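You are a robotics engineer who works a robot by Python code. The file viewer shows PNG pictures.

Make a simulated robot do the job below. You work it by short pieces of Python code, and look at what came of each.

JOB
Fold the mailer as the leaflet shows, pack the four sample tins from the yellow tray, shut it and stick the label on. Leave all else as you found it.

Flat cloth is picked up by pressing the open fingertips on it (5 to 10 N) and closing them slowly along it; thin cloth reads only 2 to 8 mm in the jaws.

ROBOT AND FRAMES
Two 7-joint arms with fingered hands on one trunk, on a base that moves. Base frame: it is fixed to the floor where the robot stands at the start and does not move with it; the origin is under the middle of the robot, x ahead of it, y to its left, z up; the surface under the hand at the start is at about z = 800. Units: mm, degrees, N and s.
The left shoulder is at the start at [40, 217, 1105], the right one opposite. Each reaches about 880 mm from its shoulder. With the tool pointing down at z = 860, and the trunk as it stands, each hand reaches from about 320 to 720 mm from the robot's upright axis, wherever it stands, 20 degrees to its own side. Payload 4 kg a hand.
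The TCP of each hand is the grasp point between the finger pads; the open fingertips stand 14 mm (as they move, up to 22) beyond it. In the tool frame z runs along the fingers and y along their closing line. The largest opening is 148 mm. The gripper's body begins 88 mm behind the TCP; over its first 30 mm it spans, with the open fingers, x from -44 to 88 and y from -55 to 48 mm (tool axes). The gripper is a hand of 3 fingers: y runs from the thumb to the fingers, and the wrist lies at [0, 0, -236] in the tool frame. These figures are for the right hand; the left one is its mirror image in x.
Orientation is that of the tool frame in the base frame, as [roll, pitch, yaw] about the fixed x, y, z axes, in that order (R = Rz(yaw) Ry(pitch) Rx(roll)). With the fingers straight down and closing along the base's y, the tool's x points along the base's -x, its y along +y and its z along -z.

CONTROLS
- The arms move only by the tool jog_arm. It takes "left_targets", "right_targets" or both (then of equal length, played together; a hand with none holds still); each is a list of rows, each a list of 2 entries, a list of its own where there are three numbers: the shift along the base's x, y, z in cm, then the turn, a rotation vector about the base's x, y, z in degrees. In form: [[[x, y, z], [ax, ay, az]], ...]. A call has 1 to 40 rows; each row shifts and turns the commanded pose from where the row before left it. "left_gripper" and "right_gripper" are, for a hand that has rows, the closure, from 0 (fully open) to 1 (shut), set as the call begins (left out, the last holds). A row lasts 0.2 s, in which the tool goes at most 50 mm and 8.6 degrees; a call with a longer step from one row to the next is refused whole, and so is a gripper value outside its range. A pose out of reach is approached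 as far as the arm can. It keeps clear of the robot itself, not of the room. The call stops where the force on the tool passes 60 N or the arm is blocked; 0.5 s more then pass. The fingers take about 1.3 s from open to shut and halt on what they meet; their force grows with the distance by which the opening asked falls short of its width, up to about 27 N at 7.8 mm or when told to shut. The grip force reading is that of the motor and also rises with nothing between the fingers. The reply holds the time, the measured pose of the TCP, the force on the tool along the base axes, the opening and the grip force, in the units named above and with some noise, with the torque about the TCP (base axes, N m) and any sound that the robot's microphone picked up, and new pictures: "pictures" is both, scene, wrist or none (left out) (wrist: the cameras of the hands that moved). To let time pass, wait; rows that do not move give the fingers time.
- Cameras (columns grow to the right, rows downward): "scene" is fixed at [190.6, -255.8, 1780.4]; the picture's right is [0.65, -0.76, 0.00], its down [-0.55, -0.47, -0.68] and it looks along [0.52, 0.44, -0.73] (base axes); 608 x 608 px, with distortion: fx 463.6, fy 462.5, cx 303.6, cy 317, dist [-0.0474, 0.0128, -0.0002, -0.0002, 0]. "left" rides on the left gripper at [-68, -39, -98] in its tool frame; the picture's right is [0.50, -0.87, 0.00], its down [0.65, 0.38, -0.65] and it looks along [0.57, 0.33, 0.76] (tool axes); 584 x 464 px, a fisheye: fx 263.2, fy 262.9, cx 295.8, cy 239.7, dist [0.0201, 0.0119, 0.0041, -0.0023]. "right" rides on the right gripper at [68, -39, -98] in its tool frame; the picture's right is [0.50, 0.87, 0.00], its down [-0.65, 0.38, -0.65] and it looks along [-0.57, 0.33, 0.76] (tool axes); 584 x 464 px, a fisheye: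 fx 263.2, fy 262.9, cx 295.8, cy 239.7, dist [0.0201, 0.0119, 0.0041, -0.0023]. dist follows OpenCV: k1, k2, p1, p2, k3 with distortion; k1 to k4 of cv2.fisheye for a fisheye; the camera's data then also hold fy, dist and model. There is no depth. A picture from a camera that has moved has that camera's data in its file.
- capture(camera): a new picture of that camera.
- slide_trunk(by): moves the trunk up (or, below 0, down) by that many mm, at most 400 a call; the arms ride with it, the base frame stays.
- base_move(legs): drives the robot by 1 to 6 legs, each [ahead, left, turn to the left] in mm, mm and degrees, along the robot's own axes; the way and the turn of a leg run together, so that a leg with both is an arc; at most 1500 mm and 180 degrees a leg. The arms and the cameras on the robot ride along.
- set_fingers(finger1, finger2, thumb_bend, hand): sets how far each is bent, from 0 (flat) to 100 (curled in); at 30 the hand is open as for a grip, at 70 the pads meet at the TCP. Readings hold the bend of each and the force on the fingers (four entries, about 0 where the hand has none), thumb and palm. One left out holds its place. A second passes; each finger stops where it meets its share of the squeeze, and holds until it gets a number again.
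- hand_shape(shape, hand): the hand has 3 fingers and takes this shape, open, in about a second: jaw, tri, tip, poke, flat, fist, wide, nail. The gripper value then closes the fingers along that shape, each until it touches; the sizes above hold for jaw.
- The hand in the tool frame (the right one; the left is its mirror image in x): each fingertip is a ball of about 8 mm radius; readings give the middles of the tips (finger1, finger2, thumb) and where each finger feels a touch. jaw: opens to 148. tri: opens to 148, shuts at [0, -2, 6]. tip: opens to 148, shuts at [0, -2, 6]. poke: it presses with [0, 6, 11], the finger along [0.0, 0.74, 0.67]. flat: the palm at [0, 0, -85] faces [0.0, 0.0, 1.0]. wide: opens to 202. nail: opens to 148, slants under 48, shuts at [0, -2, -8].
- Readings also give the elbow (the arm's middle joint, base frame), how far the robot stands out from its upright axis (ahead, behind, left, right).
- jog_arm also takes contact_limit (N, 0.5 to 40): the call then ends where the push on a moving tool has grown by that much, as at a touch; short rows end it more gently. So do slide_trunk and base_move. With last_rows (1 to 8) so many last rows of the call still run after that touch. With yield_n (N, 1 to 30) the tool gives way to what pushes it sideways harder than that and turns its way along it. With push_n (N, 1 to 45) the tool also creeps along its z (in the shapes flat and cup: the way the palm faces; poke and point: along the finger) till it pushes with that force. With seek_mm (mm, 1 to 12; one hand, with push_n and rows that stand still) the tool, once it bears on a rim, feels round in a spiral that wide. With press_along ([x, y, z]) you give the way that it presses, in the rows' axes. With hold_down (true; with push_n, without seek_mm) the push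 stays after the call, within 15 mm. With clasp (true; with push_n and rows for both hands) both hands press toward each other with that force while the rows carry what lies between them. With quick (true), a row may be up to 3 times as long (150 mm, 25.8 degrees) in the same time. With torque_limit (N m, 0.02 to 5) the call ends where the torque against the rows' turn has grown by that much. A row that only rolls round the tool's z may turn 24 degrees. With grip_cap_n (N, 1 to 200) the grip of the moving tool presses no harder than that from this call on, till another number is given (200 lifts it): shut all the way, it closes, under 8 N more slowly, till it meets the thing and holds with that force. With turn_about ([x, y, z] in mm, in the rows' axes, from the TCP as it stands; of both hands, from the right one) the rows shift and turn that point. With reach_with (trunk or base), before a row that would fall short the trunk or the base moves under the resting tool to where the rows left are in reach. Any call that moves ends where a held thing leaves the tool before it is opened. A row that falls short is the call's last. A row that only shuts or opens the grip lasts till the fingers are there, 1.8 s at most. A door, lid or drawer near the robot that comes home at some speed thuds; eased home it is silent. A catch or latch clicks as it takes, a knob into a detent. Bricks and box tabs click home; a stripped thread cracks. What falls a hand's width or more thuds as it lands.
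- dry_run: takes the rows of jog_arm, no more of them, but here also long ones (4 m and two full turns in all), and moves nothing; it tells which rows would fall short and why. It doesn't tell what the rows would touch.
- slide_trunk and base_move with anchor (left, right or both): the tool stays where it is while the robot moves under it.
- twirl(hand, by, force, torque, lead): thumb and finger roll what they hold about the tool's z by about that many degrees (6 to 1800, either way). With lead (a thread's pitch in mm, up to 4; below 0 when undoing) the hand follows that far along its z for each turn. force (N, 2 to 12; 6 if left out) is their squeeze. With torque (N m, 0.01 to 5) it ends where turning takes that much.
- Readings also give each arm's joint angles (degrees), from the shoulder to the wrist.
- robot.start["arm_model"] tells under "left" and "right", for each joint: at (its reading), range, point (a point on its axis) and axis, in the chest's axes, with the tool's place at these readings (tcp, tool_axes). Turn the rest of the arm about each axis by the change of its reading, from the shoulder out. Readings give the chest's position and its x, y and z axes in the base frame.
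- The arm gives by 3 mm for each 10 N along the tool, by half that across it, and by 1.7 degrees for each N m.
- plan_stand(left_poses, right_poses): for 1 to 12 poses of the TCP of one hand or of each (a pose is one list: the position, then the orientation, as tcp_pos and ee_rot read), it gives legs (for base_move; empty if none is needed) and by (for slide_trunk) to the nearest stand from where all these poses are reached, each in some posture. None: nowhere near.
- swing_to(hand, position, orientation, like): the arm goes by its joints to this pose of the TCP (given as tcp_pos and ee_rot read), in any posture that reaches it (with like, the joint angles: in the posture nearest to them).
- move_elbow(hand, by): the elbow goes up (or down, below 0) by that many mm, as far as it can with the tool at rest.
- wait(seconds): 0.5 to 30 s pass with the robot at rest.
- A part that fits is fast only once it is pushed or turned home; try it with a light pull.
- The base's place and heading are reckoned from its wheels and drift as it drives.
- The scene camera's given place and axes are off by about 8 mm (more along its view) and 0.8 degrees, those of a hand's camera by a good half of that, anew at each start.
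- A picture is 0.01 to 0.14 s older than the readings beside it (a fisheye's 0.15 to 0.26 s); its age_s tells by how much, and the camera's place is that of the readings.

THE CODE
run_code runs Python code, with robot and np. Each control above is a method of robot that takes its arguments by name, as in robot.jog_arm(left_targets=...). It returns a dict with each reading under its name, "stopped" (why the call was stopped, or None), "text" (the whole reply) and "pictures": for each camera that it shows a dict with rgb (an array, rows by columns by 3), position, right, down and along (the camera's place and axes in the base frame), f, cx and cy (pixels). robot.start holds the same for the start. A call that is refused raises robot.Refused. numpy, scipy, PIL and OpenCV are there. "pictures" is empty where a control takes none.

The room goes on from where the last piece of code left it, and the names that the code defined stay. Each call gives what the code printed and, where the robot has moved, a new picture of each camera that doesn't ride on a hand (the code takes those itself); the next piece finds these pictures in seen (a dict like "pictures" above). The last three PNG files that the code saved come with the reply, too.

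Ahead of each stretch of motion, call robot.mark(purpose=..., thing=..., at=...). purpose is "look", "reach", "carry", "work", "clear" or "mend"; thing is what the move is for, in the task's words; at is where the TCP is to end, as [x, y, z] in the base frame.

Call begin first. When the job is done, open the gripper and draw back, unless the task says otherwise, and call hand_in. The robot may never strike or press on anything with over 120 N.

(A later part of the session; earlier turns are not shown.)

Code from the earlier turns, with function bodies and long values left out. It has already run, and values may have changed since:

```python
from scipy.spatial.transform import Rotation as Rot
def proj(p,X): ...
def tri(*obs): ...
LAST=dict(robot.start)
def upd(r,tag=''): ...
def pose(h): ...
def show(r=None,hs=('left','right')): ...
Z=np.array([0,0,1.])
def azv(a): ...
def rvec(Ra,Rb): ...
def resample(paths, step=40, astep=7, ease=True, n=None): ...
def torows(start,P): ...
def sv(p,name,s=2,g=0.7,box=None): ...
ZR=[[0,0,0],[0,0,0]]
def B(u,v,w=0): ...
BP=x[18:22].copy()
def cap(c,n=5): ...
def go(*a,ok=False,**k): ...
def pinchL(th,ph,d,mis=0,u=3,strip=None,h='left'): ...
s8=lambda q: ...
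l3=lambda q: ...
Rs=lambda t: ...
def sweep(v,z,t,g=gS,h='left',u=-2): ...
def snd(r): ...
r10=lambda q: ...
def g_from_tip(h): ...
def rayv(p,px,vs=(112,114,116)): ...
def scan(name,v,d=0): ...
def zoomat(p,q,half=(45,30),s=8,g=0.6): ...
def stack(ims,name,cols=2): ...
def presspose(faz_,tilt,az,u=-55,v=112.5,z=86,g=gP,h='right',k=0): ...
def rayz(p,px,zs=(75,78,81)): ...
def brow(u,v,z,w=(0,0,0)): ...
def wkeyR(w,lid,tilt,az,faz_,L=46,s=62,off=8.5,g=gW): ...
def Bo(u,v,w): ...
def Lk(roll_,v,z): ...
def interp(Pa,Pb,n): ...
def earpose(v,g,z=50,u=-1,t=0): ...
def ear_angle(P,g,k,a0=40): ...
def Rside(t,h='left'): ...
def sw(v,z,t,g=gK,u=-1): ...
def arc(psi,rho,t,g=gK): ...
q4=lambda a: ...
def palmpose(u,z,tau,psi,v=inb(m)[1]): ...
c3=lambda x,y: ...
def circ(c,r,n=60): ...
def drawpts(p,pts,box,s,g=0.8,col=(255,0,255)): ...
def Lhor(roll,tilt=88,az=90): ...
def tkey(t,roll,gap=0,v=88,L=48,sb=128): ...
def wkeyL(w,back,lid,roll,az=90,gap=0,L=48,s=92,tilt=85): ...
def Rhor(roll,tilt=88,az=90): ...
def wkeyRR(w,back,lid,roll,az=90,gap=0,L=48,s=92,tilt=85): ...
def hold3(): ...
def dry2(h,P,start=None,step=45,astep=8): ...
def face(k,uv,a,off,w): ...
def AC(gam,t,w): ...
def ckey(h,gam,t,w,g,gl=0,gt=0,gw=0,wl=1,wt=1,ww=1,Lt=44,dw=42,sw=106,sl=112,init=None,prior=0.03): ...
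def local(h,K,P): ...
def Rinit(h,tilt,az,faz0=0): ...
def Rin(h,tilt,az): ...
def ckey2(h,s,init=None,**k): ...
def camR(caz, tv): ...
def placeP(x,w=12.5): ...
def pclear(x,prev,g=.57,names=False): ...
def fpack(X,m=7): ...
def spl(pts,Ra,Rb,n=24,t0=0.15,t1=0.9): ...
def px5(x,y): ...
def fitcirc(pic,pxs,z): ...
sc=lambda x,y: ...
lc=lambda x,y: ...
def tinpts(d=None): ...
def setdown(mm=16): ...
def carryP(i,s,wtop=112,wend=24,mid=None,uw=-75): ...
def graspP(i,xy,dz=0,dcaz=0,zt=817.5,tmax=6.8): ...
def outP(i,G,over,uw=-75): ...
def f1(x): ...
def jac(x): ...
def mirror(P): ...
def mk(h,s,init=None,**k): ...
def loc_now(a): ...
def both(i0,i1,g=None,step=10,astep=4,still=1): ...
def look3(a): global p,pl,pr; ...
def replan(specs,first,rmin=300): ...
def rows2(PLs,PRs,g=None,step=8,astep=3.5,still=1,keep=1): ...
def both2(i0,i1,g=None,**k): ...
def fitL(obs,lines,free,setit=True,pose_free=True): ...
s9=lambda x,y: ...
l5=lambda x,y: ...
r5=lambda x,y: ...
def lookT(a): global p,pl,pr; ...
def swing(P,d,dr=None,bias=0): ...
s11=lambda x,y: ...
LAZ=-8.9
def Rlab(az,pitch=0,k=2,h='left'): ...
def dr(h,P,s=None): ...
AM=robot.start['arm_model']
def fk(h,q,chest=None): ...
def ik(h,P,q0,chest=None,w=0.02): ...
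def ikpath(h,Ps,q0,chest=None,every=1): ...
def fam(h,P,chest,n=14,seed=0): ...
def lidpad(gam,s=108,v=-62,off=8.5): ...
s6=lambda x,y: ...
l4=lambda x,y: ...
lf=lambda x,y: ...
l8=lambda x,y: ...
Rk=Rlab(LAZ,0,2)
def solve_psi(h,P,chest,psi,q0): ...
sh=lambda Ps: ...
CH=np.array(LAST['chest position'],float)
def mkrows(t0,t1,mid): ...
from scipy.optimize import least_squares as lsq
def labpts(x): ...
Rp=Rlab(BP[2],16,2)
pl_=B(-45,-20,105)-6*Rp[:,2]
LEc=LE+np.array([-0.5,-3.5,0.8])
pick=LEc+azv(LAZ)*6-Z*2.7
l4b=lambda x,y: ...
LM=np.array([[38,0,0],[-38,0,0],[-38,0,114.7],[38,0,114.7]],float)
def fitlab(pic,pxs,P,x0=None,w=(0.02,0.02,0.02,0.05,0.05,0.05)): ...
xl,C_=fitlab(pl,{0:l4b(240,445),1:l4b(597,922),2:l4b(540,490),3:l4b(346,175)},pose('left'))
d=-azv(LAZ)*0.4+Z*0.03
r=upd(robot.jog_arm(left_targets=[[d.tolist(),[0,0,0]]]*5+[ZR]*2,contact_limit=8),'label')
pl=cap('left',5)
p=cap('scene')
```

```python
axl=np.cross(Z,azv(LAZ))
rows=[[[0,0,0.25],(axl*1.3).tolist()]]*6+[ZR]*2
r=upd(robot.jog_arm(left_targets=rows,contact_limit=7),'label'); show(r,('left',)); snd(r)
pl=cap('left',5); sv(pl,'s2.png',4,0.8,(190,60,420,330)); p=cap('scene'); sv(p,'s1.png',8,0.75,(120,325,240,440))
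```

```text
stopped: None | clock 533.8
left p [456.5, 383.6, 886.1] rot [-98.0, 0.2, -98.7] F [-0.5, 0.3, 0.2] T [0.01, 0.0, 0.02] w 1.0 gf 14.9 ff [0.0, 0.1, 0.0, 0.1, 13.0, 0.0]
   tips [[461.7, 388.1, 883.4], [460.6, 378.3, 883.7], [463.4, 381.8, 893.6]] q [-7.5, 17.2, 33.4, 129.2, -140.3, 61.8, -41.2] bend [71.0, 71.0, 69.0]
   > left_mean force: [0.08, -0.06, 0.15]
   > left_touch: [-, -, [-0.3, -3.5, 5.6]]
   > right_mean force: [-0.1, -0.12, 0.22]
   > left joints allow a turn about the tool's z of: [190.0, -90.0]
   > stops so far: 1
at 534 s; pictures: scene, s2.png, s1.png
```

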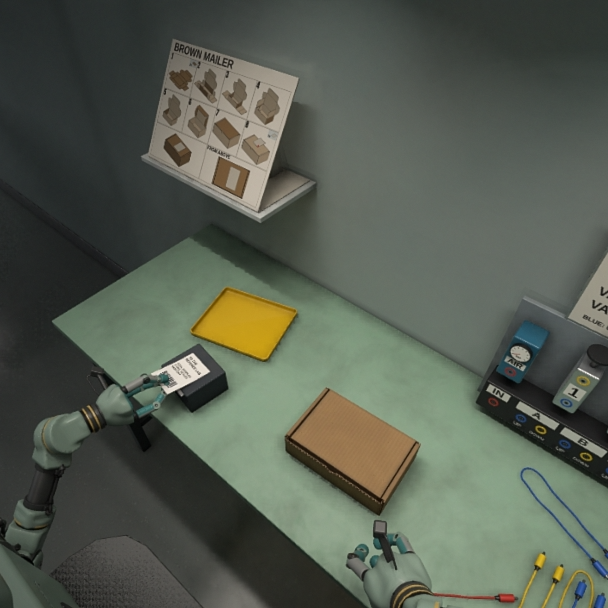

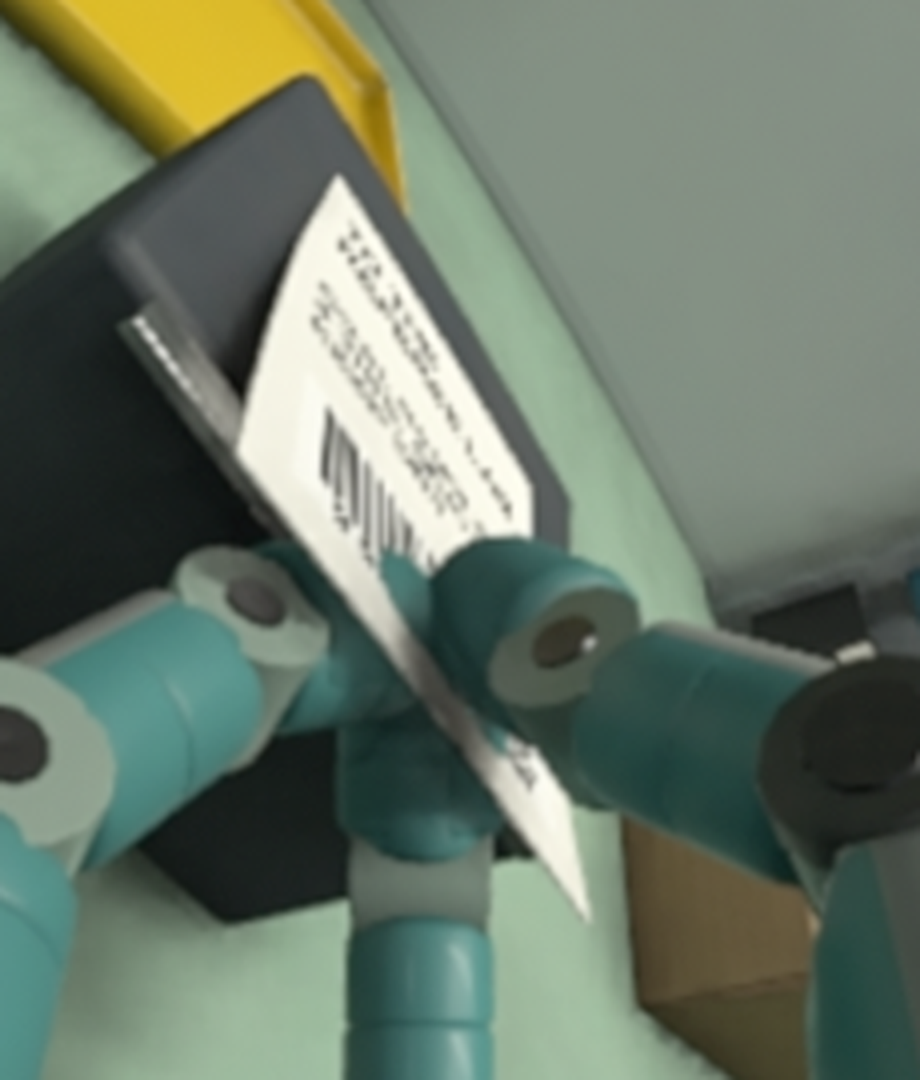

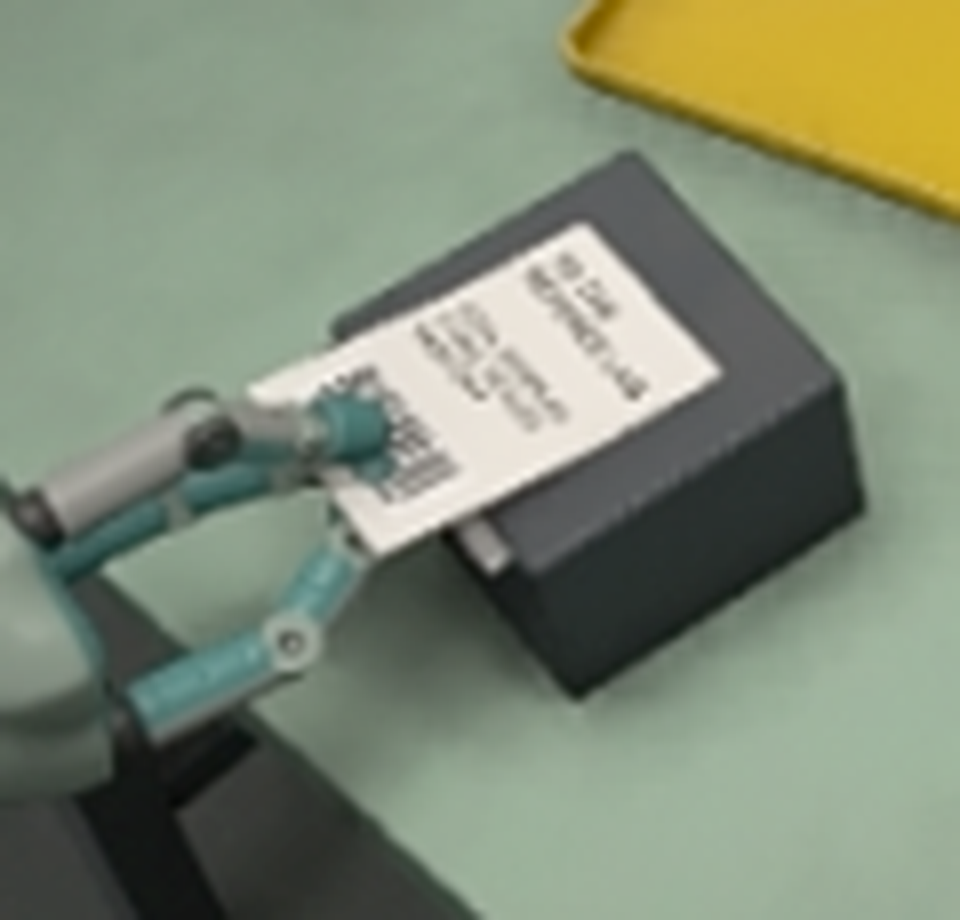

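```python
rows=[[[0.02,0,0.5],(-axl*1.0).tolist()]]*8+[ZR]*2
r=upd(robot.jog_arm(left_targets=rows,contact_limit=7),'label'); show(r,('left',)); snd(r)
pl=cap('left',5); sv(pl,'s2.png',4,0.8,(190,60,420,330)); p=cap('scene'); sv(p,'s1.png',8,0.75,(120,315,240,430))
```

```text
stopped: None | clock 536.0
left p [459.0, 382.9, 925.3] rot [-89.6, 0.2, -98.7] F [0.9, 0.3, 0.4] T [-0.07, 0.0, 0.04] w 1.0 gf 14.4 ff [0.1, 0.0, 0.1, 0.0, 13.0, 0.0]
   tips [[464.5, 387.3, 923.3], [463.4, 377.6, 923.6], [464.8, 381.3, 933.7]] q [-5.7, 15.7, 35.1, 129.9, -133.9, 57.0, -43.4] bend [71.0, 71.0, 69.0]
   > left_mean force: [0.32, -0.12, -0.26]
   > left_touch: [-, -, [-0.2, -3.4, 6.2]]
   > right_mean force: [0.27, 0.1, -0.36]
   > left joints allow a turn about the tool's z of: [190.0, -90.0]
   > stops so far: 1
at 536 s; pictures: scene, s2.png, s1.png
```

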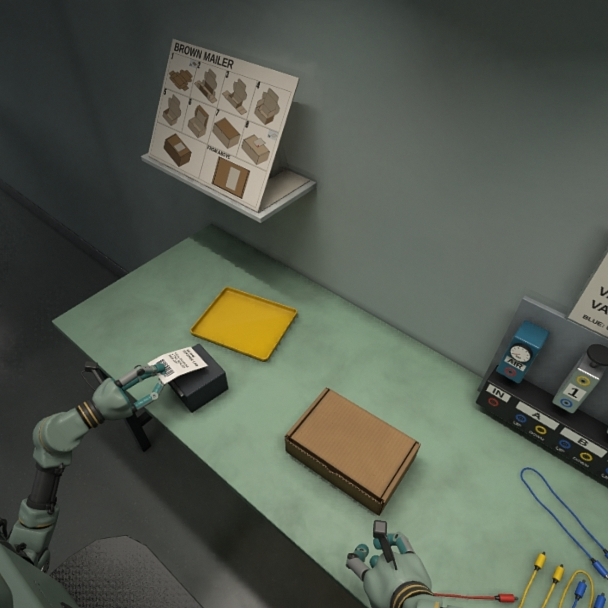

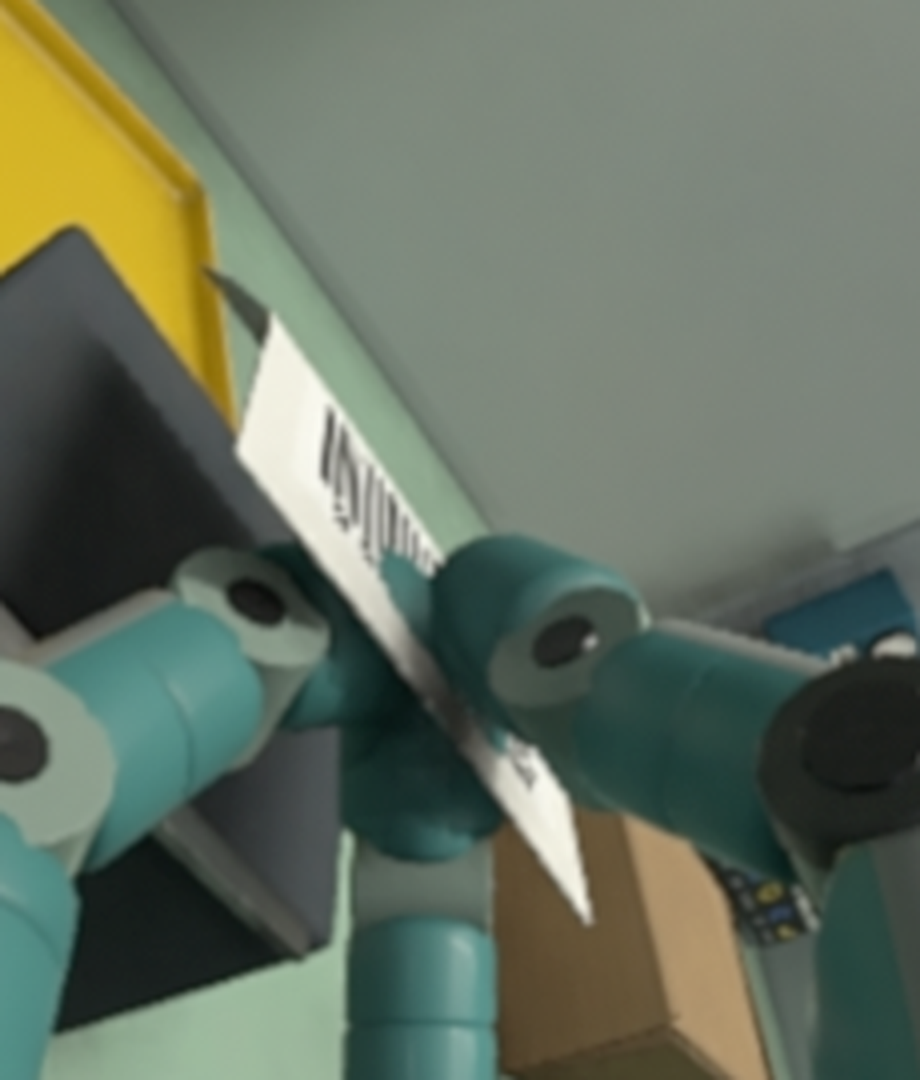

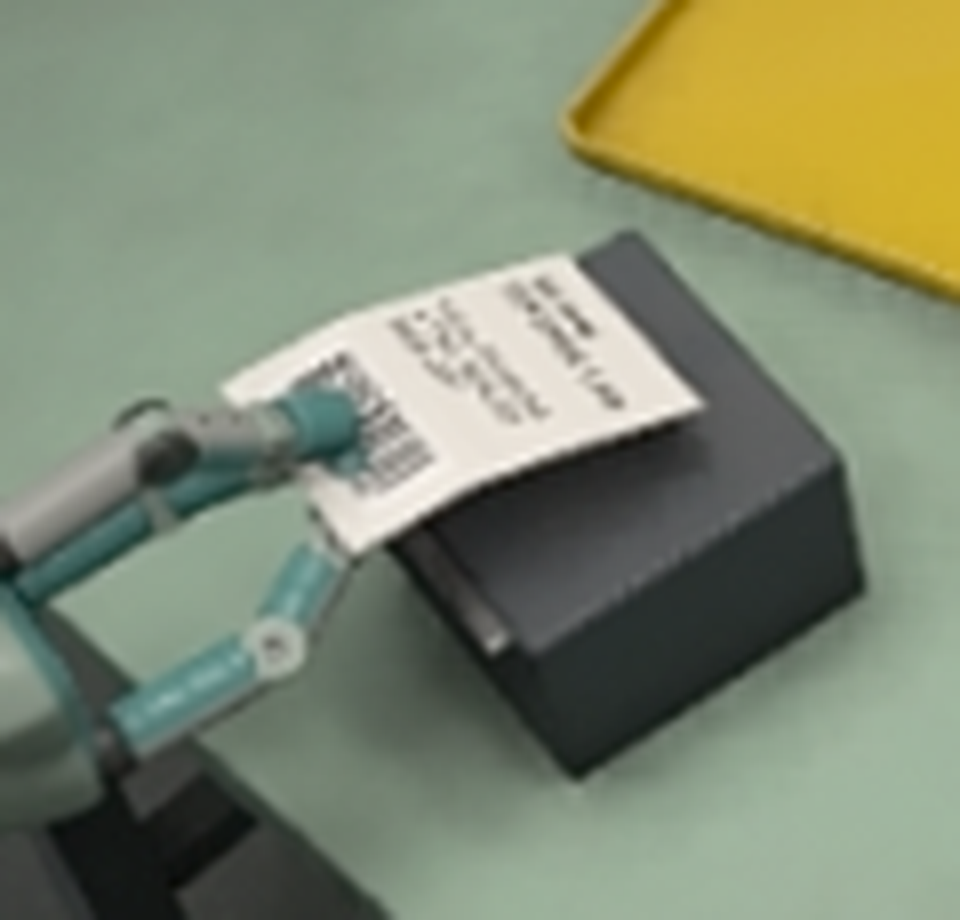

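```python
s8=lambda x,y:np.array([120+(x+.5)/8-.5,315+(y+.5)/8-.5]); s=pose('left')
for n,a_,b_ in(('far L',(570,254),(205,268)),('kink L',(340,318),(272,315)),('free L',(220,388),(237,447)),('free R',(350,556),(590,925))):
    q=tri((p,s8(*a_)),(pl,l4b(*b_))); print(n,q[0].round(1),'tool',(s[1].T@(q[0]-s[0])).round(1),np.round(q[1],1))
qL=np.array(LAST['left_joint angles'],float); res=[]
for tgt in([440,330,965],[455,330,975],[470,300,975],[480,270,980]):
  for az,pit in((-9,0),(-22,0),(-30,0),(-22,-8)):
    T=(np.array(tgt,float),Rlab(az,pit,2)); q0=np.array([-25,70,0,130,-45,-30,-55.])
    for psi in(85,100):
        q,c=solve_psi('left',T,CH,psi,q0); lo,hi=np.array(AM['left']['range']).T
        if c>1 or q[5]>-15 or (q<lo+3).any() or (q>hi-3).any(): continue
        dev=0; tl=0; zmin=1e9
        for t in np.linspace(0,1,11):
            p_,R_,_=fk('left',qL+t*(q-qL),CH); a_=s[0]; d=T[0]-a_; u_=np.clip((p_-a_)@d/(d@d),0,1); dev=max(dev,np.linalg.norm(p_-a_-u_*d)); tl=max(tl,np.linalg.norm(rvec(R_,Rk))); zmin=min(zmin,(p_+R_@[0,30,100])[2])
        res.append((round(dev),round(tl),round(zmin),tgt,az,pit,psi,q.round().astype(int).tolist()))
for x in sorted(res)[:14]: print(x)
```

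```text
far L [566.6 403.9 901.2] tool [-37.  25. 103.] [0.8 0.8]
kink L [495.9 415.9 928.2] tool [-38.2  -2.5  31.5] [1.3 1.3]
free L [457.4 421.3 929.9] tool [-37.8  -4.5  -7.4] [0.7 0.7]
free R [444.9 348.1 929.5] tool [36.5 -4.4 -8.7] [0.5 0.5]
(25, 20, 902, [440, 330, 965], -22, -8, 85, [-28, 64, 7, 130, -70, -16, -44])
(32, 22, 902, [455, 330, 975], -22, -8, 85, [-24, 66, 4, 129, -64, -18, -48])
(33, 21, 902, [440, 330, 965], -22, -8, 100, [-31, 76, 0, 130, -72, -33, -31])
(36, 21, 902, [455, 330, 975], -30, 0, 100, [-40, 81, 16, 127, -86, -17, -14])
(39, 21, 902, [440, 330, 965], -30, 0, 100, [-45, 79, 20, 128, -91, -17, -12])
(40, 23, 902, [455, 330, 975], -22, -8, 100, [-23, 78, -6, 129, -67, -34, -32])
(44, 21, 902, [440, 330, 965], -22, 0, 100, [-41, 78, 14, 134, -51, -26, -49])
(48, 23, 902, [455, 330, 975], -22, 0, 100, [-35, 81, 10, 133, -48, -27, -49])
(64, 30, 902, [470, 300, 975], -30, 0, 100, [-3, 83, -21, 128, -63, -21, -35])
(65, 29, 902, [470, 300, 975], -22, -8, 85, [-10, 68, -11, 131, -50, -25, -60])
(73, 28, 902, [455, 330, 975], -22, 0, 85, [-27, 69, 11, 133, -18, -16, -89])
(95, 36, 902, [480, 270, 980], -22, -8, 85, [4, 68, -27, 133, -40, -33, -66])
(96, 38, 902, [480, 270, 980], -30, 0, 85, [2, 72, -17, 131, -17, -16, -88])
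(98, 34, 902, [470, 300, 975], -22, 0, 85, [-11, 71, -6, 134, -16, -25, -87])
at 536 s; pictures: none, as the robot has not moved
```

```python
T=(np.array([455,330,975.]),Rlab(-22,-8,2)); q,c=solve_psi('left',T,CH,100,[-23,78,-6,129,-67,-34,-32.])
rpy=Rot.from_matrix(T[1]).as_euler('xyz',degrees=True)
robot.mark(purpose='carry',thing='label (to the lid of the mailer)',at=[float(x) for x in B(-50,-20,100)])
r=upd(robot.swing_to(hand='left',position=T[0].tolist(),orientation=rpy.tolist(),like=q.tolist()),'swing'); show(r,('left',)); snd(r); print(LAST['left_elbow'])
s=pose('left'); Rp=Rlab(BP[2],10,2); pl_=B(-50,-20,140)
for nm,m2 in(('a',[[500,200,985],pl_+[-10,40,25]]),('b',[[540,220,1000],pl_+[0,40,40]])):
    P2=spl([s[0]]+m2+[pl_],s[1],Rp,n=14,t0=0,t1=1); print(nm,dr('left',P2+[(pl_-Z*35,Rp),(pl_-Z*35-45*Rp[:,2],Rp)]))
```

```text
Traceback (most recent call last):
  File "code307", line 5, in <module>
    r=upd(robot.swing_to(hand='left',position=T[0].tolist(),orientation=rpy.tolist(),like=q.tolist()),'swing'); show(r,('left',)); snd(r); print(LAST['left_elbow'])
          ~~~~~~~~~~~~~~^^^^^^^^^^^^^^^^^^^^^^^^^^^^^^^^^^^^^^^^^^^^^^^^^^^^^^^^^^^^^^^^^^^^^^^^^^^^^
Refused: it found no way there; nothing moved
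at 536 s; pictures: scene
```

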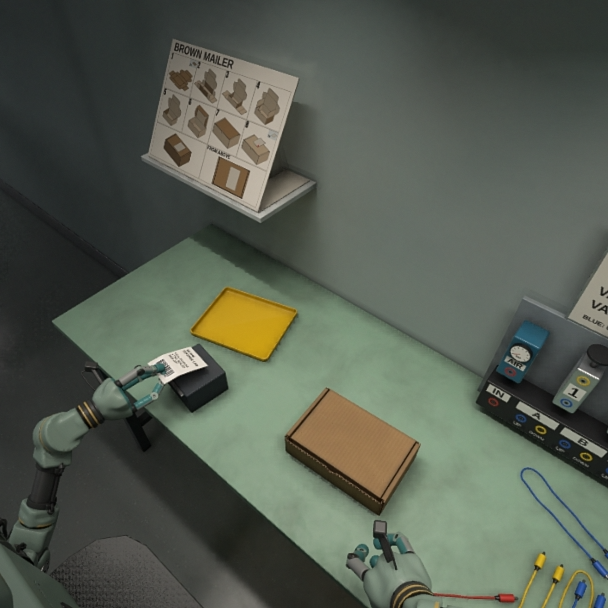

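```python
s=pose('left'); Rp=Rlab(BP[2],10,2); pl_=B(-50,-20,140); tail=[(pl_-Z*35,Rp),(pl_-Z*35-45*Rp[:,2],Rp)]
out=[]
for mid in([470,330,970],[480,280,980],[470,380,980]):
  for az,pit in((-9,-20),(-9,-35),(-25,-20),(-25,-35),(-40,-20),(-40,-35),(-25,0),(-45,0)):
    M=(np.array(mid,float),Rlab(az,pit,2)); M2=(np.array([540,120,1000.]),Rlab(az*0.8,pit*0.5,2))
    t=dr('left',[M,M2,(pl_,Rp)]+tail); print(mid,az,pit,t[:110])
```

```text
[470, 330, 970] -9 -20 left hand would fall short: row 6, 7, 8, 9, 10, 11, 12 (row 6: the arm would meet the robot's body; short by 3
[470, 330, 970] -9 -35 left hand would fall short: row 9, 10, 11, 12, 13, 14 (row 9: the arm would meet the robot's body; short by 42
[470, 330, 970] -25 -20 left hand would fall short: row 9, 10, 11, 12, 13 (row 9: the arm would meet the robot's body; short by 42.0 m
[470, 330, 970] -25 -35 left hand would fall short: row 11, 12, 13, 14, 15 (row 11: the arm would meet the robot's body; short by 30.0
[470, 330, 970] -40 -20 left hand would fall short: row 11, 12, 13, 14, 15 (row 11: the arm would meet the robot's body; short by 21.0
[470, 330, 970] -40 -35 left hand would fall short: row 13, 14, 15, 16, 17, 19 (row 13: the arm would meet the robot's body; short by 
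[470, 330, 970] -25 0 left hand would fall short: row 6, 7, 8, 9, 10, 11, 12 (row 6: joint 5 at its end (1 is at the shoulder); shor
[470, 330, 970] -45 0 left hand would fall short: row 11, 12, 13, 14, 15, 17 (row 11: joint 5 at its end (1 is at the shoulder); sho
[480, 280, 980] -9 -20 left hand would fall short: row 5, 6, 7, 8, 9, 10, 11 (row 5: the arm would meet the robot's body; short by 29
[480, 280, 980] -9 -35 left hand would fall short: row 8, 9, 10, 11, 12, 13 (row 8: the arm would meet the robot's body; short by 43.
[480, 280, 980] -25 -20 left hand would fall short: row 8, 9, 10, 11, 12 (row 8: the arm would meet the robot's body; short by 37.0 mm
[480, 280, 980] -25 -35 left hand would fall short: row 9, 10, 11, 12, 13, 14, 15 (row 9: the arm would meet the robot's body; short b
[480, 280, 980] -40 -20 left hand would fall short: row 10, 11, 12, 13, 14 (row 10: the arm would meet the robot's body; short by 30.0
[480, 280, 980] -40 -35 left hand would fall short: row 11, 12, 13, 14, 15, 16, 17 (row 11: the arm would meet the robot's body; short
[480, 280, 980] -25 0 left hand would fall short: row 6, 7, 8, 9, 10, 11 (row 6: joint 5 at its end (1 is at the shoulder); short by
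[480, 280, 980] -45 0 left hand would fall short: row 10, 11, 12, 13, 14 (row 10: joint 5 at its end (1 is at the shoulder); short b
[470, 380, 980] -9 -20 left hand would fall short: row 7, 8, 9, 10, 11, 12, 13 (row 7: the arm would meet the robot's body; short by 
[470, 380, 980] -9 -35 left hand would fall short: row 10, 11, 12, 13, 14, 15 (row 10: the arm would meet the robot's body; short by 
[470, 380, 980] -25 -20 left hand would fall short: row 10, 11, 12, 13, 14 (row 10: the arm would meet the robot's body; short by 42.0
[470, 380, 980] -25 -35 left hand would fall short: row 12, 13, 14, 15, 16 (row 12: the arm would meet the robot's body; short by 29.0
[470, 380, 980] -40 -20 left hand would fall short: row 12, 13, 14, 15, 16 (row 12: the arm would meet the robot's body; short by 23.0
[470, 380, 980] -40 -35 every row is in reach
[470, 380, 980] -25 0 left hand would fall short: row 7, 8, 9, 10, 11, 12, 13 (row 7: joint 5 at its end (1 is at the shoulder); sho
[470, 380, 980] -45 0 left hand would fall short: row 12, 13, 14, 15, 16, 18 (row 12: joint 5 at its end (1 is at the shoulder); sho
at 536 s; pictures: scene
```

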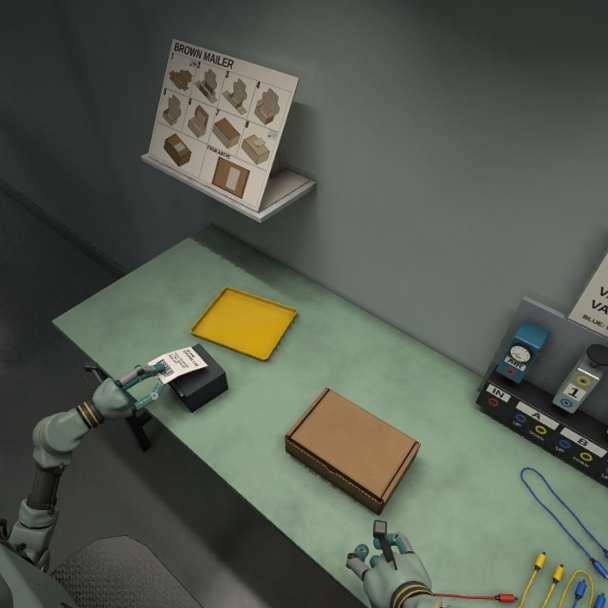

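```python
done=False
for tgt,az,pit,psi in(([455,330,975],-22,0,100),([440,330,965],-22,-8,85),([470,300,985],-22,-8,88),([455,340,1000],-15,-5,95),([480,270,985],-22,-8,85),([470,320,990],-12,0,80)):
    T=(np.array(tgt,float),Rlab(az,pit,2)); q,c=solve_psi('left',T,CH,psi,[-20,70,-6,129,-55,-34,-45.]); rpy=Rot.from_matrix(T[1]).as_euler('xyz',degrees=True)
    print(tgt,az,pit,q.round(),round(c,2),rpy.round(1))
    if c>1 or q[5]>0: continue
    try:
        r=upd(robot.swing_to(hand='left',position=[float(x) for x in T[0]],orientation=[float(x) for x in rpy],like=[float(x) for x in q]),'swing'); done=True; break
    except robot.Refused as e: print('  refused',e)
if done: show(r,('left',)); snd(r); print(LAST['left_elbow'])
```

```text
[455, 330, 975] -22 0 [-35.  81.  10. 133. -48. -27. -49.] 0.0 [ -90.   -0. -112.]
  refused it found no way there; nothing moved
[440, 330, 965] -22 -8 [-28.  64.   7. 130. -70. -16. -44.] 0.0 [ -82.    0. -112.]
  refused it found no way there; nothing moved
[470, 300, 985] -22 -8 [ -9.  71. -13. 132. -49. -28. -57.] 0.0 [ -82.    0. -112.]
  refused it found no way there; nothing moved
[455, 340, 1000] -15 -5 [-29.  77.   6. 137. -37. -37. -58.] 0.0 [ -85.   -0. -105.]
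  refused it found no way there; nothing moved
[480, 270, 985] -22 -8 [  4.  69. -26. 133. -38. -33. -67.] 0.0 [ -82.    0. -112.]
  refused it found no way there; nothing moved
[470, 320, 990] -12 0 [-10.  68.  -4. 140.  -3. -41. -92.] 0.0 [ -90.    0. -102.]
  refused it found no way there; nothing moved
at 536 s; pictures: scene
```

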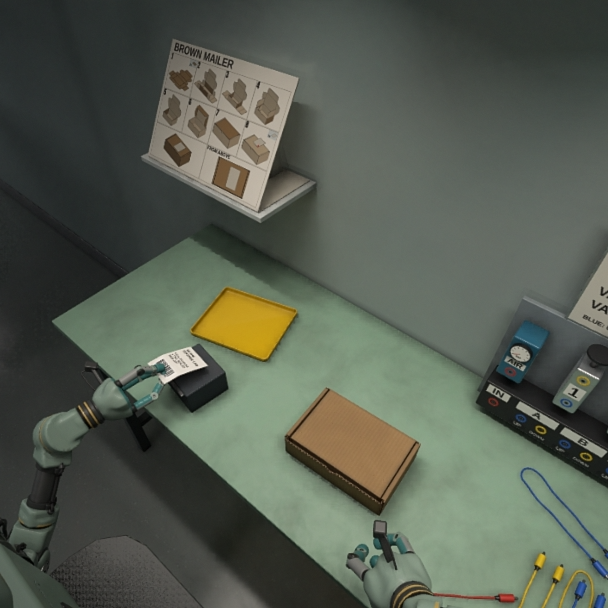

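```python
s=pose('left'); q=qL.copy(); off=fk('left',qL,CH)[0]-s[0]; S_=(s[0]+off,fk('left',qL,CH)[1]); fams={}
for psi in range(25,85,5):
    q,c=solve_psi('left',S_,CH,psi,q); fams[psi]=q; print(psi,q.round(),fk('left',q,CH)[2][3].round())
```

```text
25 [  -8.   20.   32.  130. -134.   51.  -38.] [  1. 353. 769.]
30 [ -11.   23.   30.  130. -134.   46.  -32.] [-10. 371. 778.]
35 [ -13.   26.   28.  130. -135.   41.  -27.] [-19. 390. 789.]
40 [ -15.   30.   25.  130. -137.   37.  -20.] [-27. 408. 801.]
45 [ -16.   33.   23.  130. -141.   32.  -12.] [-33. 426. 814.]
50 [ -18.   37.   21.  130. -146.   28.   -3.] [-38. 444. 828.]
55 [ -20.   41.   19.  130. -153.   25.    8.] [-41. 461. 844.]
60 [ -22.   44.   17.  130. -164.   22.   21.] [-43. 477. 860.]
65 [ -23.   48.   15.  130. -176.   21.   36.] [-42. 492. 878.]
70 [ -25.   52.   13.  130. -191.   20.   52.] [-41. 507. 896.]
75 [ -26.   56.   11.  130. -205.   22.   67.] [-37. 520. 914.]
80 [ -27.   60.    9.  130. -217.   24.   80.] [-32. 532. 934.]
at 536 s; pictures: none, as the robot has not moved
```

```python
import inspect
show()
ps=cap('scene'); sv(ps,'a.png',2,0.8)
pl=cap('left'); sv(pl,'b.png',2,0.8)
print(LAST['text'][:3000] if 'text' in LAST else LAST.keys())
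```

```text
left p [459.0, 382.9, 925.3] rot [-89.6, 0.2, -98.7] F [0.9, 0.3, 0.4] T [-0.07, 0.0, 0.04] w 1.0 gf 14.4 ff [0.1, 0.0, 0.1, 0.0, 13.0, 0.0]
   tips [[464.5, 387.3, 923.3], [463.4, 377.6, 923.6], [464.8, 381.3, 933.7]] q [-5.7, 15.7, 35.1, 129.9, -133.9, 57.0, -43.4] bend [71.0, 71.0, 69.0]
right p [437.9, -206.2, 976.1] rot [-162.6, -36.6, 27.2] F [0.6, 0.0, 1.2] T [-0.01, -0.03, 0.02] w 15.4 gf 0.1 ff [0.1, 0.1, 0.1, 0.0, 0.0, 0.0]
   tips [[453.8, -203.0, 977.4], [435.5, -213.3, 961.9], [431.0, -191.9, 975.0]] q [88.3, 69.3, -77.0, 127.6, -105.5, 69.9, -83.1] bend [66.0, 66.0, 66.0]
clock: 0.0
left_tcp_pos: [547.1, 271.7, 966.8]
left_ee_rot: [180.0, 0.0, 180.0]
left_force: [-0.5, 0.7, 0.4]
left_wrist_torque: [0.02, 0.0, 0.03]
left_grip_width: 147.9
left_finger_force: 0.2
left_shape: jaw
left_bend: [30.0, 30.0, 30.0]
left_finger forces: [0.1, 0.0, 0.0, 0.0, 0.1, 0.1]
left_fingertips: [[-71.2, 41.2, 5.7], [70.5, 41.4, 5.9], [-0.4, -81.5, 6.0]]
left_joint angles: [105.8, 42.2, -97.4, 85.8, -117.0, 115.2, -85.0]
left_elbow: [320.0, 439.3, 1182.4]
right_tcp_pos: [464.5, -177.5, 936.0]
right_ee_rot: [180.0, -0.1, -180.0]
right_force: [-0.5, 0.1, 0.2]
right_wrist_torque: [0.01, -0.01, -0.02]
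right_grip_width: 147.9
right_finger_force: 0.0
right_shape: jaw
right_bend: [30.0, 30.0, 30.0]
right_finger forces: [0.1, 0.1, 0.0, 0.1, 0.0, 0.0]
right_fingertips: [[70.7, 40.8, 5.9], [-70.8, 41.7, 6.2], [0.3, -81.4, 6.1]]
right_joint angles: [92.6, 39.3, -80.3, 109.6, -127.9, 124.2, 117.5]
right_elbow: [341.1, -427.1, 1123.5]
trunk travel left (down, up): [-275.0, 231.0]
robot x, y, heading: [-1.0, -0.5, 0.0]
stands out: [642.0, 276.0, 512.0, 493.0]
chest position: [3.7, 0.7, 1104.5]
chest axes: [[1.0, 0.0, -0.0048], [0.0, 1.0, -0.0003], [0.0048, 0.0003, 1.0]]
at 536 s; pictures: a.png, b.png
```

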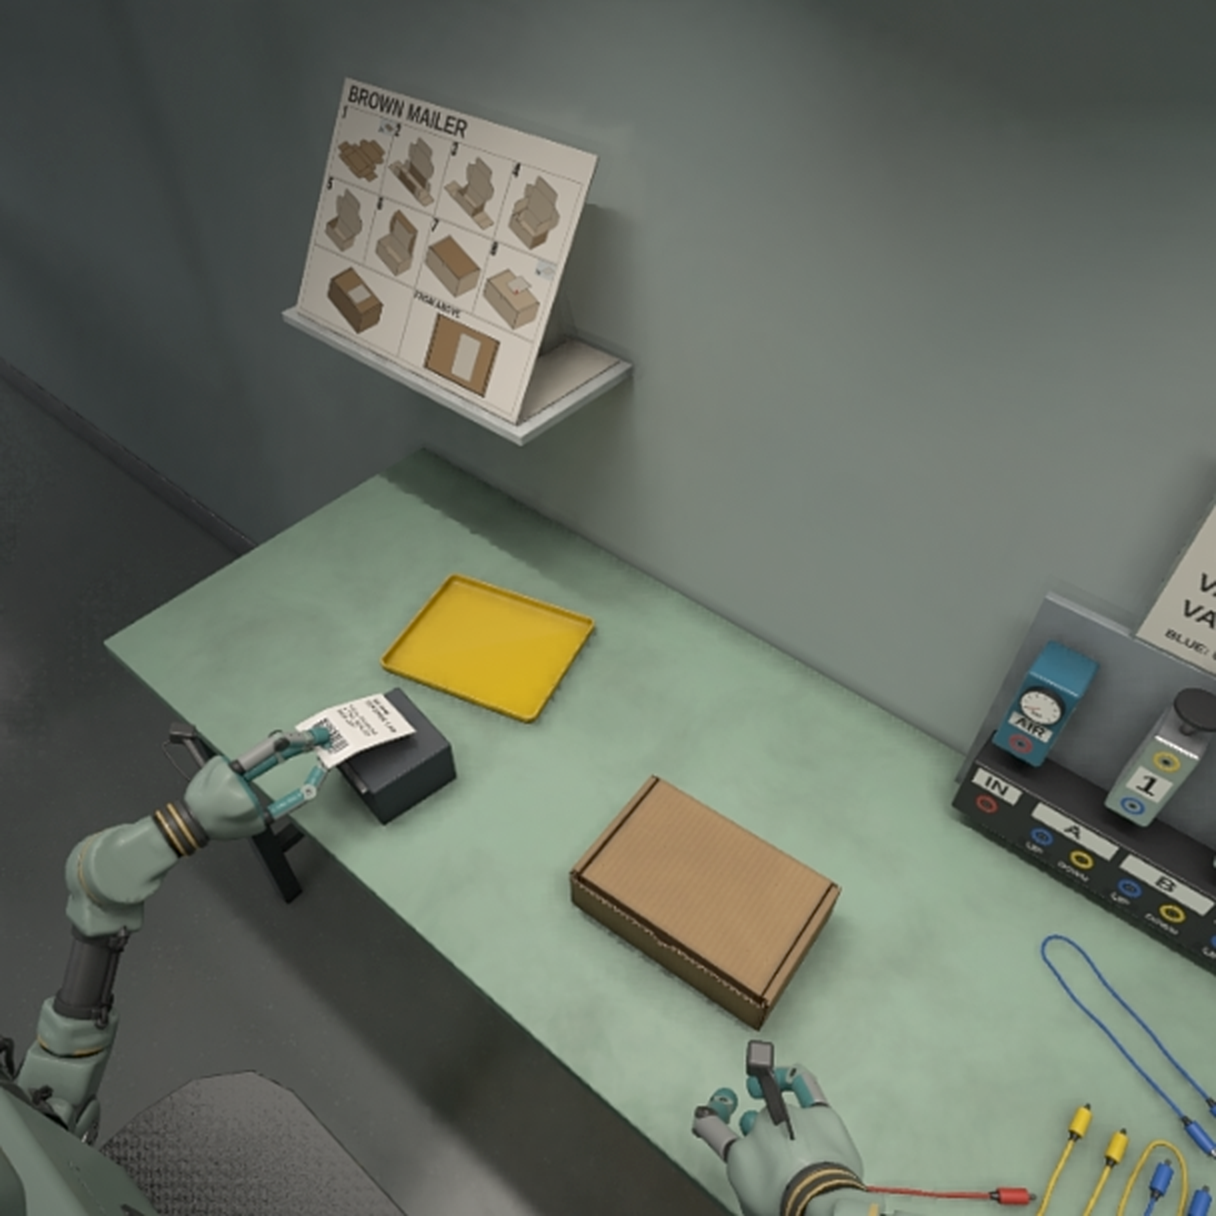

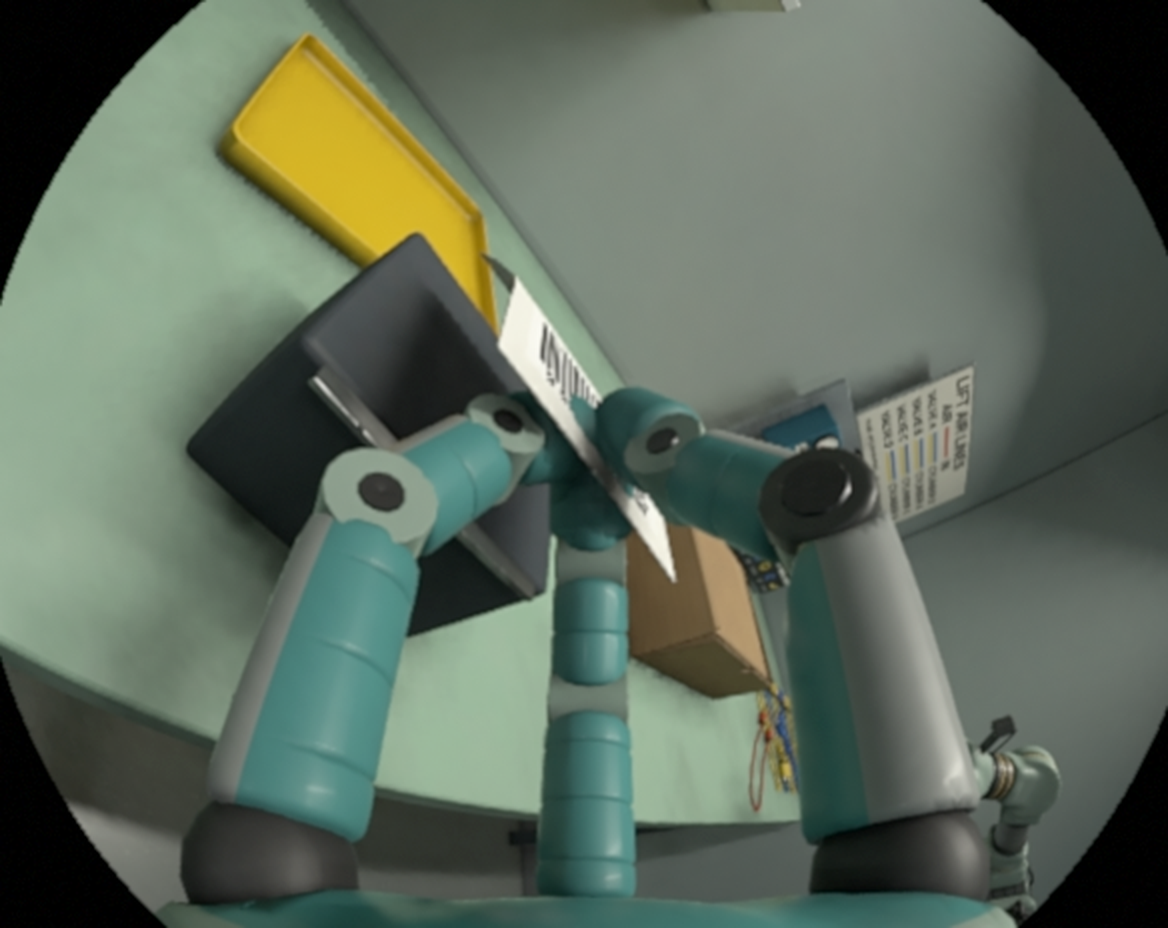

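```python
from scipy.interpolate import CubicSpline
def lpath(keys,n=30):
    # keys: (x,y,z,az,pitch); smooth through the keys
    K=np.array(keys,float); d=np.r_[0,np.cumsum([max(np.linalg.norm(K[i+1,:3]-K[i,:3])/40,np.linalg.norm(K[i+1,3:]-K[i,3:])/6) for i in range(len(K)-1)])]
    from scipy.interpolate import PchipInterpolator
    c=PchipInterpolator(d,K)(np.linspace(0,d[-1],n+1)[1:])
    return [(k[:3],Rlab(k[3],k[4])) for k in c]
S0=[459,382.9,925.3,-8.7,0]; END=[*B(-48,-20,145),BP[2],12]
def drp(P,h='left',step=45,astep=8):
    s=pose(h); Q=resample({h:[s]+P},step,astep,True)[h]
    if len(Q)>40: return 'too long %d'%len(Q)
    return '%d '%len(Q)+robot.dry_run(**{h+'_targets':torows(s,Q)})['text'].split('\n')[0][:200]
print(END)
for k1 in [(470,380,980,-40,-35),(470,380,980,-30,-25),(470,350,980,-40,-25),(470,350,980,-30,-35),(470,330,980,-40,-35),(470,330,980,-45,-20),(470,330,980,-30,-15),(480,300,990,-40,-25),(450,330,990,-40,-10),(480,380,980,-50,-35),(480,380,980,-40,-45)]:
    for k2 in [(540,120,1000,-32,-17),(540,120,985,-20,0)]:
        print(k1,k2,drp(lpath([S0,k1,k2,END])))
```

```text
[np.float64(583.172332588157), np.float64(-56.600310459239395), np.float64(947.0), np.float64(3.347527197821332), 12]
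(470, 380, 980, -40, -35) (540, 120, 1000, -32, -17) 19 left hand would fall short: row 14, 15, 16, 17, 18, 19 (row 14: the arm would meet the robot's body; short by 21.0 mm and 3.0 degrees; another posture of the arm reaches the last pose; with reach_with
(470, 380, 980, -40, -35) (540, 120, 985, -20, 0) 17 left hand would fall short: row 12, 13, 14, 15, 16, 17 (row 12: joint 5 at its end (1 is at the shoulder); short by 18.0 mm and 3.0 degrees; another posture of the arm reaches the last pose; with reac
(470, 380, 980, -30, -25) (540, 120, 1000, -32, -17) 18 left hand would fall short: row 13, 14, 15, 16, 17, 18 (row 13: the arm would meet the robot's body; short by 31.0 mm and 5.0 degrees; another posture of the arm reaches the last pose; with reach_with
(470, 380, 980, -30, -25) (540, 120, 985, -20, 0) 16 every row is in reach
(470, 350, 980, -40, -25) (540, 120, 1000, -32, -17) 18 left hand would fall short: row 13, 14, 15, 16, 17, 18 (row 13: the arm would meet the robot's body; short by 32.0 mm and 5.0 degrees; another posture of the arm reaches the last pose; with reach_with
(470, 350, 980, -40, -25) (540, 120, 985, -20, 0) 16 left hand would fall short: row 11, 12, 13, 14, 15, 16 (row 11: the arm would meet the robot's body; short by 25.0 mm and 3.0 degrees; another posture of the arm reaches the last pose; with reach_with
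(470, 350, 980, -30, -35) (540, 120, 1000, -32, -17) 18 every row is in reach
(470, 350, 980, -30, -35) (540, 120, 985, -20, 0) 16 left hand would fall short: row 11, 12, 13, 14, 15, 16 (row 11: the arm would meet the robot's body; short by 26.0 mm and 4.0 degrees; another posture of the arm reaches the last pose; with reach_with
(470, 330, 980, -40, -35) (540, 120, 1000, -32, -17) 18 left hand would fall short: row 13, 14, 15, 16, 17, 18 (row 13: the arm would meet the robot's body; short by 22.0 mm and 4.0 degrees; another posture of the arm reaches the last pose; with reach_with
(470, 330, 980, -40, -35) (540, 120, 985, -20, 0) 17 left hand would fall short: row 12, 13, 14, 15, 16, 17 (row 12: joint 5 at its end (1 is at the shoulder); short by 22.0 mm and 4.0 degrees; another posture of the arm reaches the last pose; with reac
(470, 330, 980, -45, -20) (540, 120, 1000, -32, -17) 18 left hand would fall short: row 13, 14, 15, 16, 17, 18 (row 13: the arm would meet the robot's body; short by 30.0 mm and 5.0 degrees; another posture of the arm reaches the last pose; with reach_with
(470, 330, 980, -45, -20) (540, 120, 985, -20, 0) 16 left hand would fall short: row 11, 12, 13, 14, 15, 16 (row 11: the arm would meet the robot's body; short by 24.0 mm and 4.0 degrees; another posture of the arm reaches the last pose; with reach_with
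(470, 330, 980, -30, -15) (540, 120, 1000, -32, -17) 16 left hand would fall short: row 11, 12, 13, 14, 15, 16 (row 11: the arm would meet the robot's body; short by 32.0 mm and 5.0 degrees; another posture of the arm reaches the last pose; with reach_with
(470, 330, 980, -30, -15) (540, 120, 985, -20, 0) 14 left hand would fall short: row 9, 10, 11, 12, 13, 14 (row 9: the arm would meet the robot's body; short by 34.0 mm and 3.0 degrees; another posture of the arm reaches the last pose; with reach_with t
(480, 300, 990, -40, -25) (540, 120, 1000, -32, -17) 17 every row is in reach
(480, 300, 990, -40, -25) (540, 120, 985, -20, 0) 15 every row is in reach
(450, 330, 990, -40, -10) (540, 120, 1000, -32, -17) 17 every row is in reach
(450, 330, 990, -40, -10) (540, 120, 985, -20, 0) 15 every row is in reach
(480, 380, 980, -50, -35) (540, 120, 1000, -32, -17) 20 left hand would fall short: row 15, 16, 17, 18, 19, 20 (row 15: the arm would meet the robot's body; short by 21.0 mm and 4.0 degrees; another posture of the arm reaches the last pose; with reach_with
(480, 380, 980, -50, -35) (540, 120, 985, -20, 0) 18 left hand would fall short: row 13, 14, 15, 16, 17, 18 (row 13: joint 5 at its end (1 is at the shoulder); short by 15.0 mm and 3.0 degrees; another posture of the arm reaches the last pose; with reac
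(480, 380, 980, -40, -45) (540, 120, 1000, -32, -17) 20 left hand would fall short: row 15, 16, 17, 18, 19, 20 (row 15: the arm would meet the robot's body; short by 21.0 mm and 4.0 degrees; another posture of the arm reaches the last pose; with reach_with
(480, 380, 980, -40, -45) (540, 120, 985, -20, 0) 19 every row is in reach
at 536 s; pictures: scene
```

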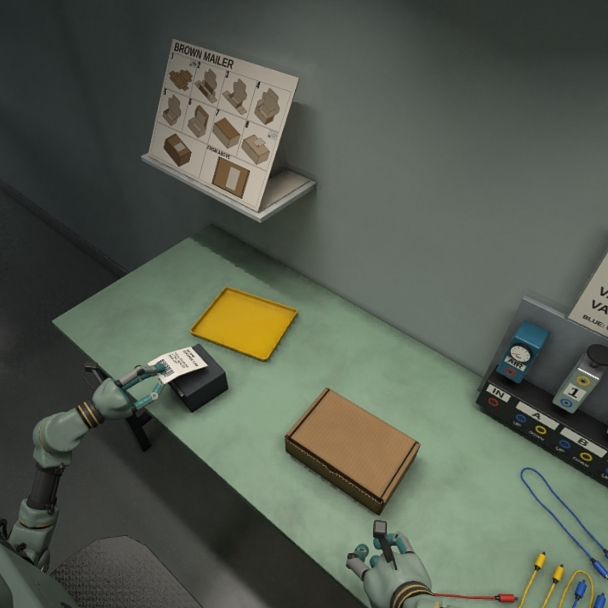

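```python
import time
p_,R_,pts=fk('left',np.array(LAST['left_joint angles'],float)); fa=pts[5]-pts[3]
print(pts.round(0).tolist(),'forearm az',np.degrees(np.arctan2(fa[1],fa[0])),'pitch',np.degrees(np.arcsin(fa[2]/np.linalg.norm(fa))), LAST['left_elbow'])
rng=np.random.default_rng(1); RES=[]; t0=time.time()
while time.time()-t0<50:
    k1=(rng.uniform(440,520),rng.uniform(260,360),rng.uniform(965,1020),rng.uniform(-45,-15),rng.uniform(-30,0))
    k2=(rng.uniform(500,570),rng.uniform(80,180),rng.uniform(965,1020),rng.uniform(-30,0),rng.uniform(-25,8))
    t=drp(lpath([S0,k1,k2,END])); RES.append((k1,k2,'every' in t))
print(len(RES),np.mean([r[2] for r in RES]))
X=np.array([r[0]+r[1] for r in RES]); y=np.array([r[2] for r in RES],float)
print([(round(np.corrcoef(X[:,i],y)[0,1],2)) for i in range(10)])
```

```text
[[23.0, 147.0, 1106.0], [23.0, 217.0, 1106.0], [13.0, 247.0, 1001.0], [15.0, 333.0, 759.0], [91.0, 372.0, 798.0], [222.0, 419.0, 925.0], [276.0, 411.0, 926.0]] forearm az 22.730852696537237 pitch 36.63133486742791 [15.2, 330.5, 757.6]
90 0.14444444444444443
[np.float64(-0.19), np.float64(0.27), np.float64(0.04), np.float64(-0.22), np.float64(-0.03), np.float64(-0.12), np.float64(-0.19), np.float64(0.17), np.float64(-0.07), np.float64(0.05)]
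at 536 s; pictures: scene
```

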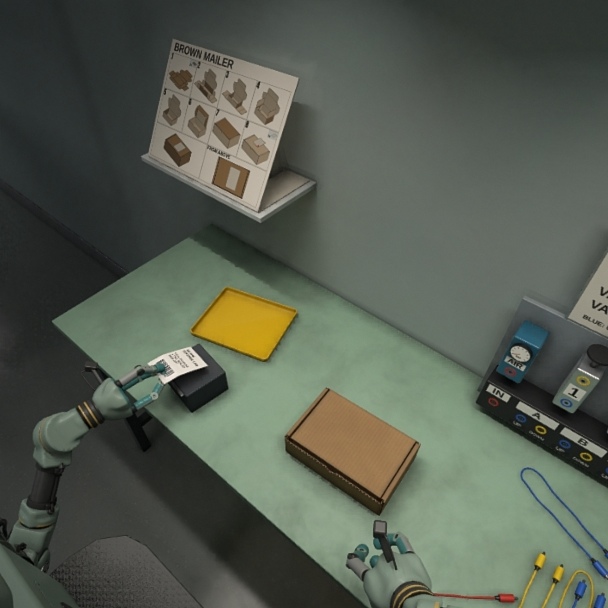

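```python
good=[r for r in RES if r[2]]+[((480,300,990,-40,-25),(540,120,1000,-32,-17),1),((450,330,990,-40,-10),(540,120,985,-20,0),1)]
t0=time.time()
for k1,k2,_ in good:
    same=['every' in drp(lpath([S0,k1,k2,END])) for i in range(2)]
    pert=['every' in drp(lpath([S0,np.array(k1)+rng.normal(0,1,5)*[3,3,3,1,1],np.array(k2)+rng.normal(0,1,5)*[3,3,3,1,1],END])) for i in range(4)]
    print(np.round(k1),np.round(k2),same,pert)
    if time.time()-t0>55: break
```

```text
[ 487.  344. 1005.  -34.  -17.] [526.  91. 976. -21. -15.] [True, True] [False, True, True, False]
[446. 309. 977. -41. -15.] [ 555.  110. 1007.  -14.  -20.] [True, True] [True, False, True, True]
[471. 357. 999. -24. -14.] [ 522.  120. 1017.  -24.    8.] [True, True] [False, True, False, False]
[446. 356. 995. -22. -14.] [543.  83. 975. -10.  -6.] [True, True] [False, False, True, False]
[477. 348. 982. -44.  -5.] [ 504.   89. 1018.   -7.  -14.] [True, True] [True, True, True, True]
[451. 316. 997. -41.  -9.] [ 539.  122. 1015.   -4.  -18.] [True, True] [True, False, False, True]
[453. 352. 974. -22. -21.] [ 525.  135. 1016.  -30.  -20.] [True, True] [False, False, False, True]
[ 470.  293. 1004.  -35.   -9.] [ 538.  169. 1005.  -18.   -9.] [True, True] [False, False, True, False]
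[458. 320. 994. -32. -13.] [557. 102. 992. -27.  -8.] [True, True] [True, False, False, True]
[503. 360. 991. -36. -13.] [526.  92. 994.  -6.   4.] [True, True] [True, True, False, True]
[516. 268. 982. -23. -29.] [ 503.   84. 1013.  -20.  -14.] [True, True] [False, False, True, False]
[ 455.  343. 1009.  -35.  -20.] [508. 125. 971. -14.  -4.] [True, True] [True, True, True, False]
[ 461.  349. 1015.  -44.  -30.] [ 523.  173. 1009.  -18.    3.] [True, True] [True, True, False, True]
[480 300 990 -40 -25] [ 540  120 1000  -32  -17] [True, True] [False, False, False, False]
[450 330 990 -40 -10] [540 120 985 -20   0] [True, True] [True, False, True, True]
at 536 s; pictures: scene
```

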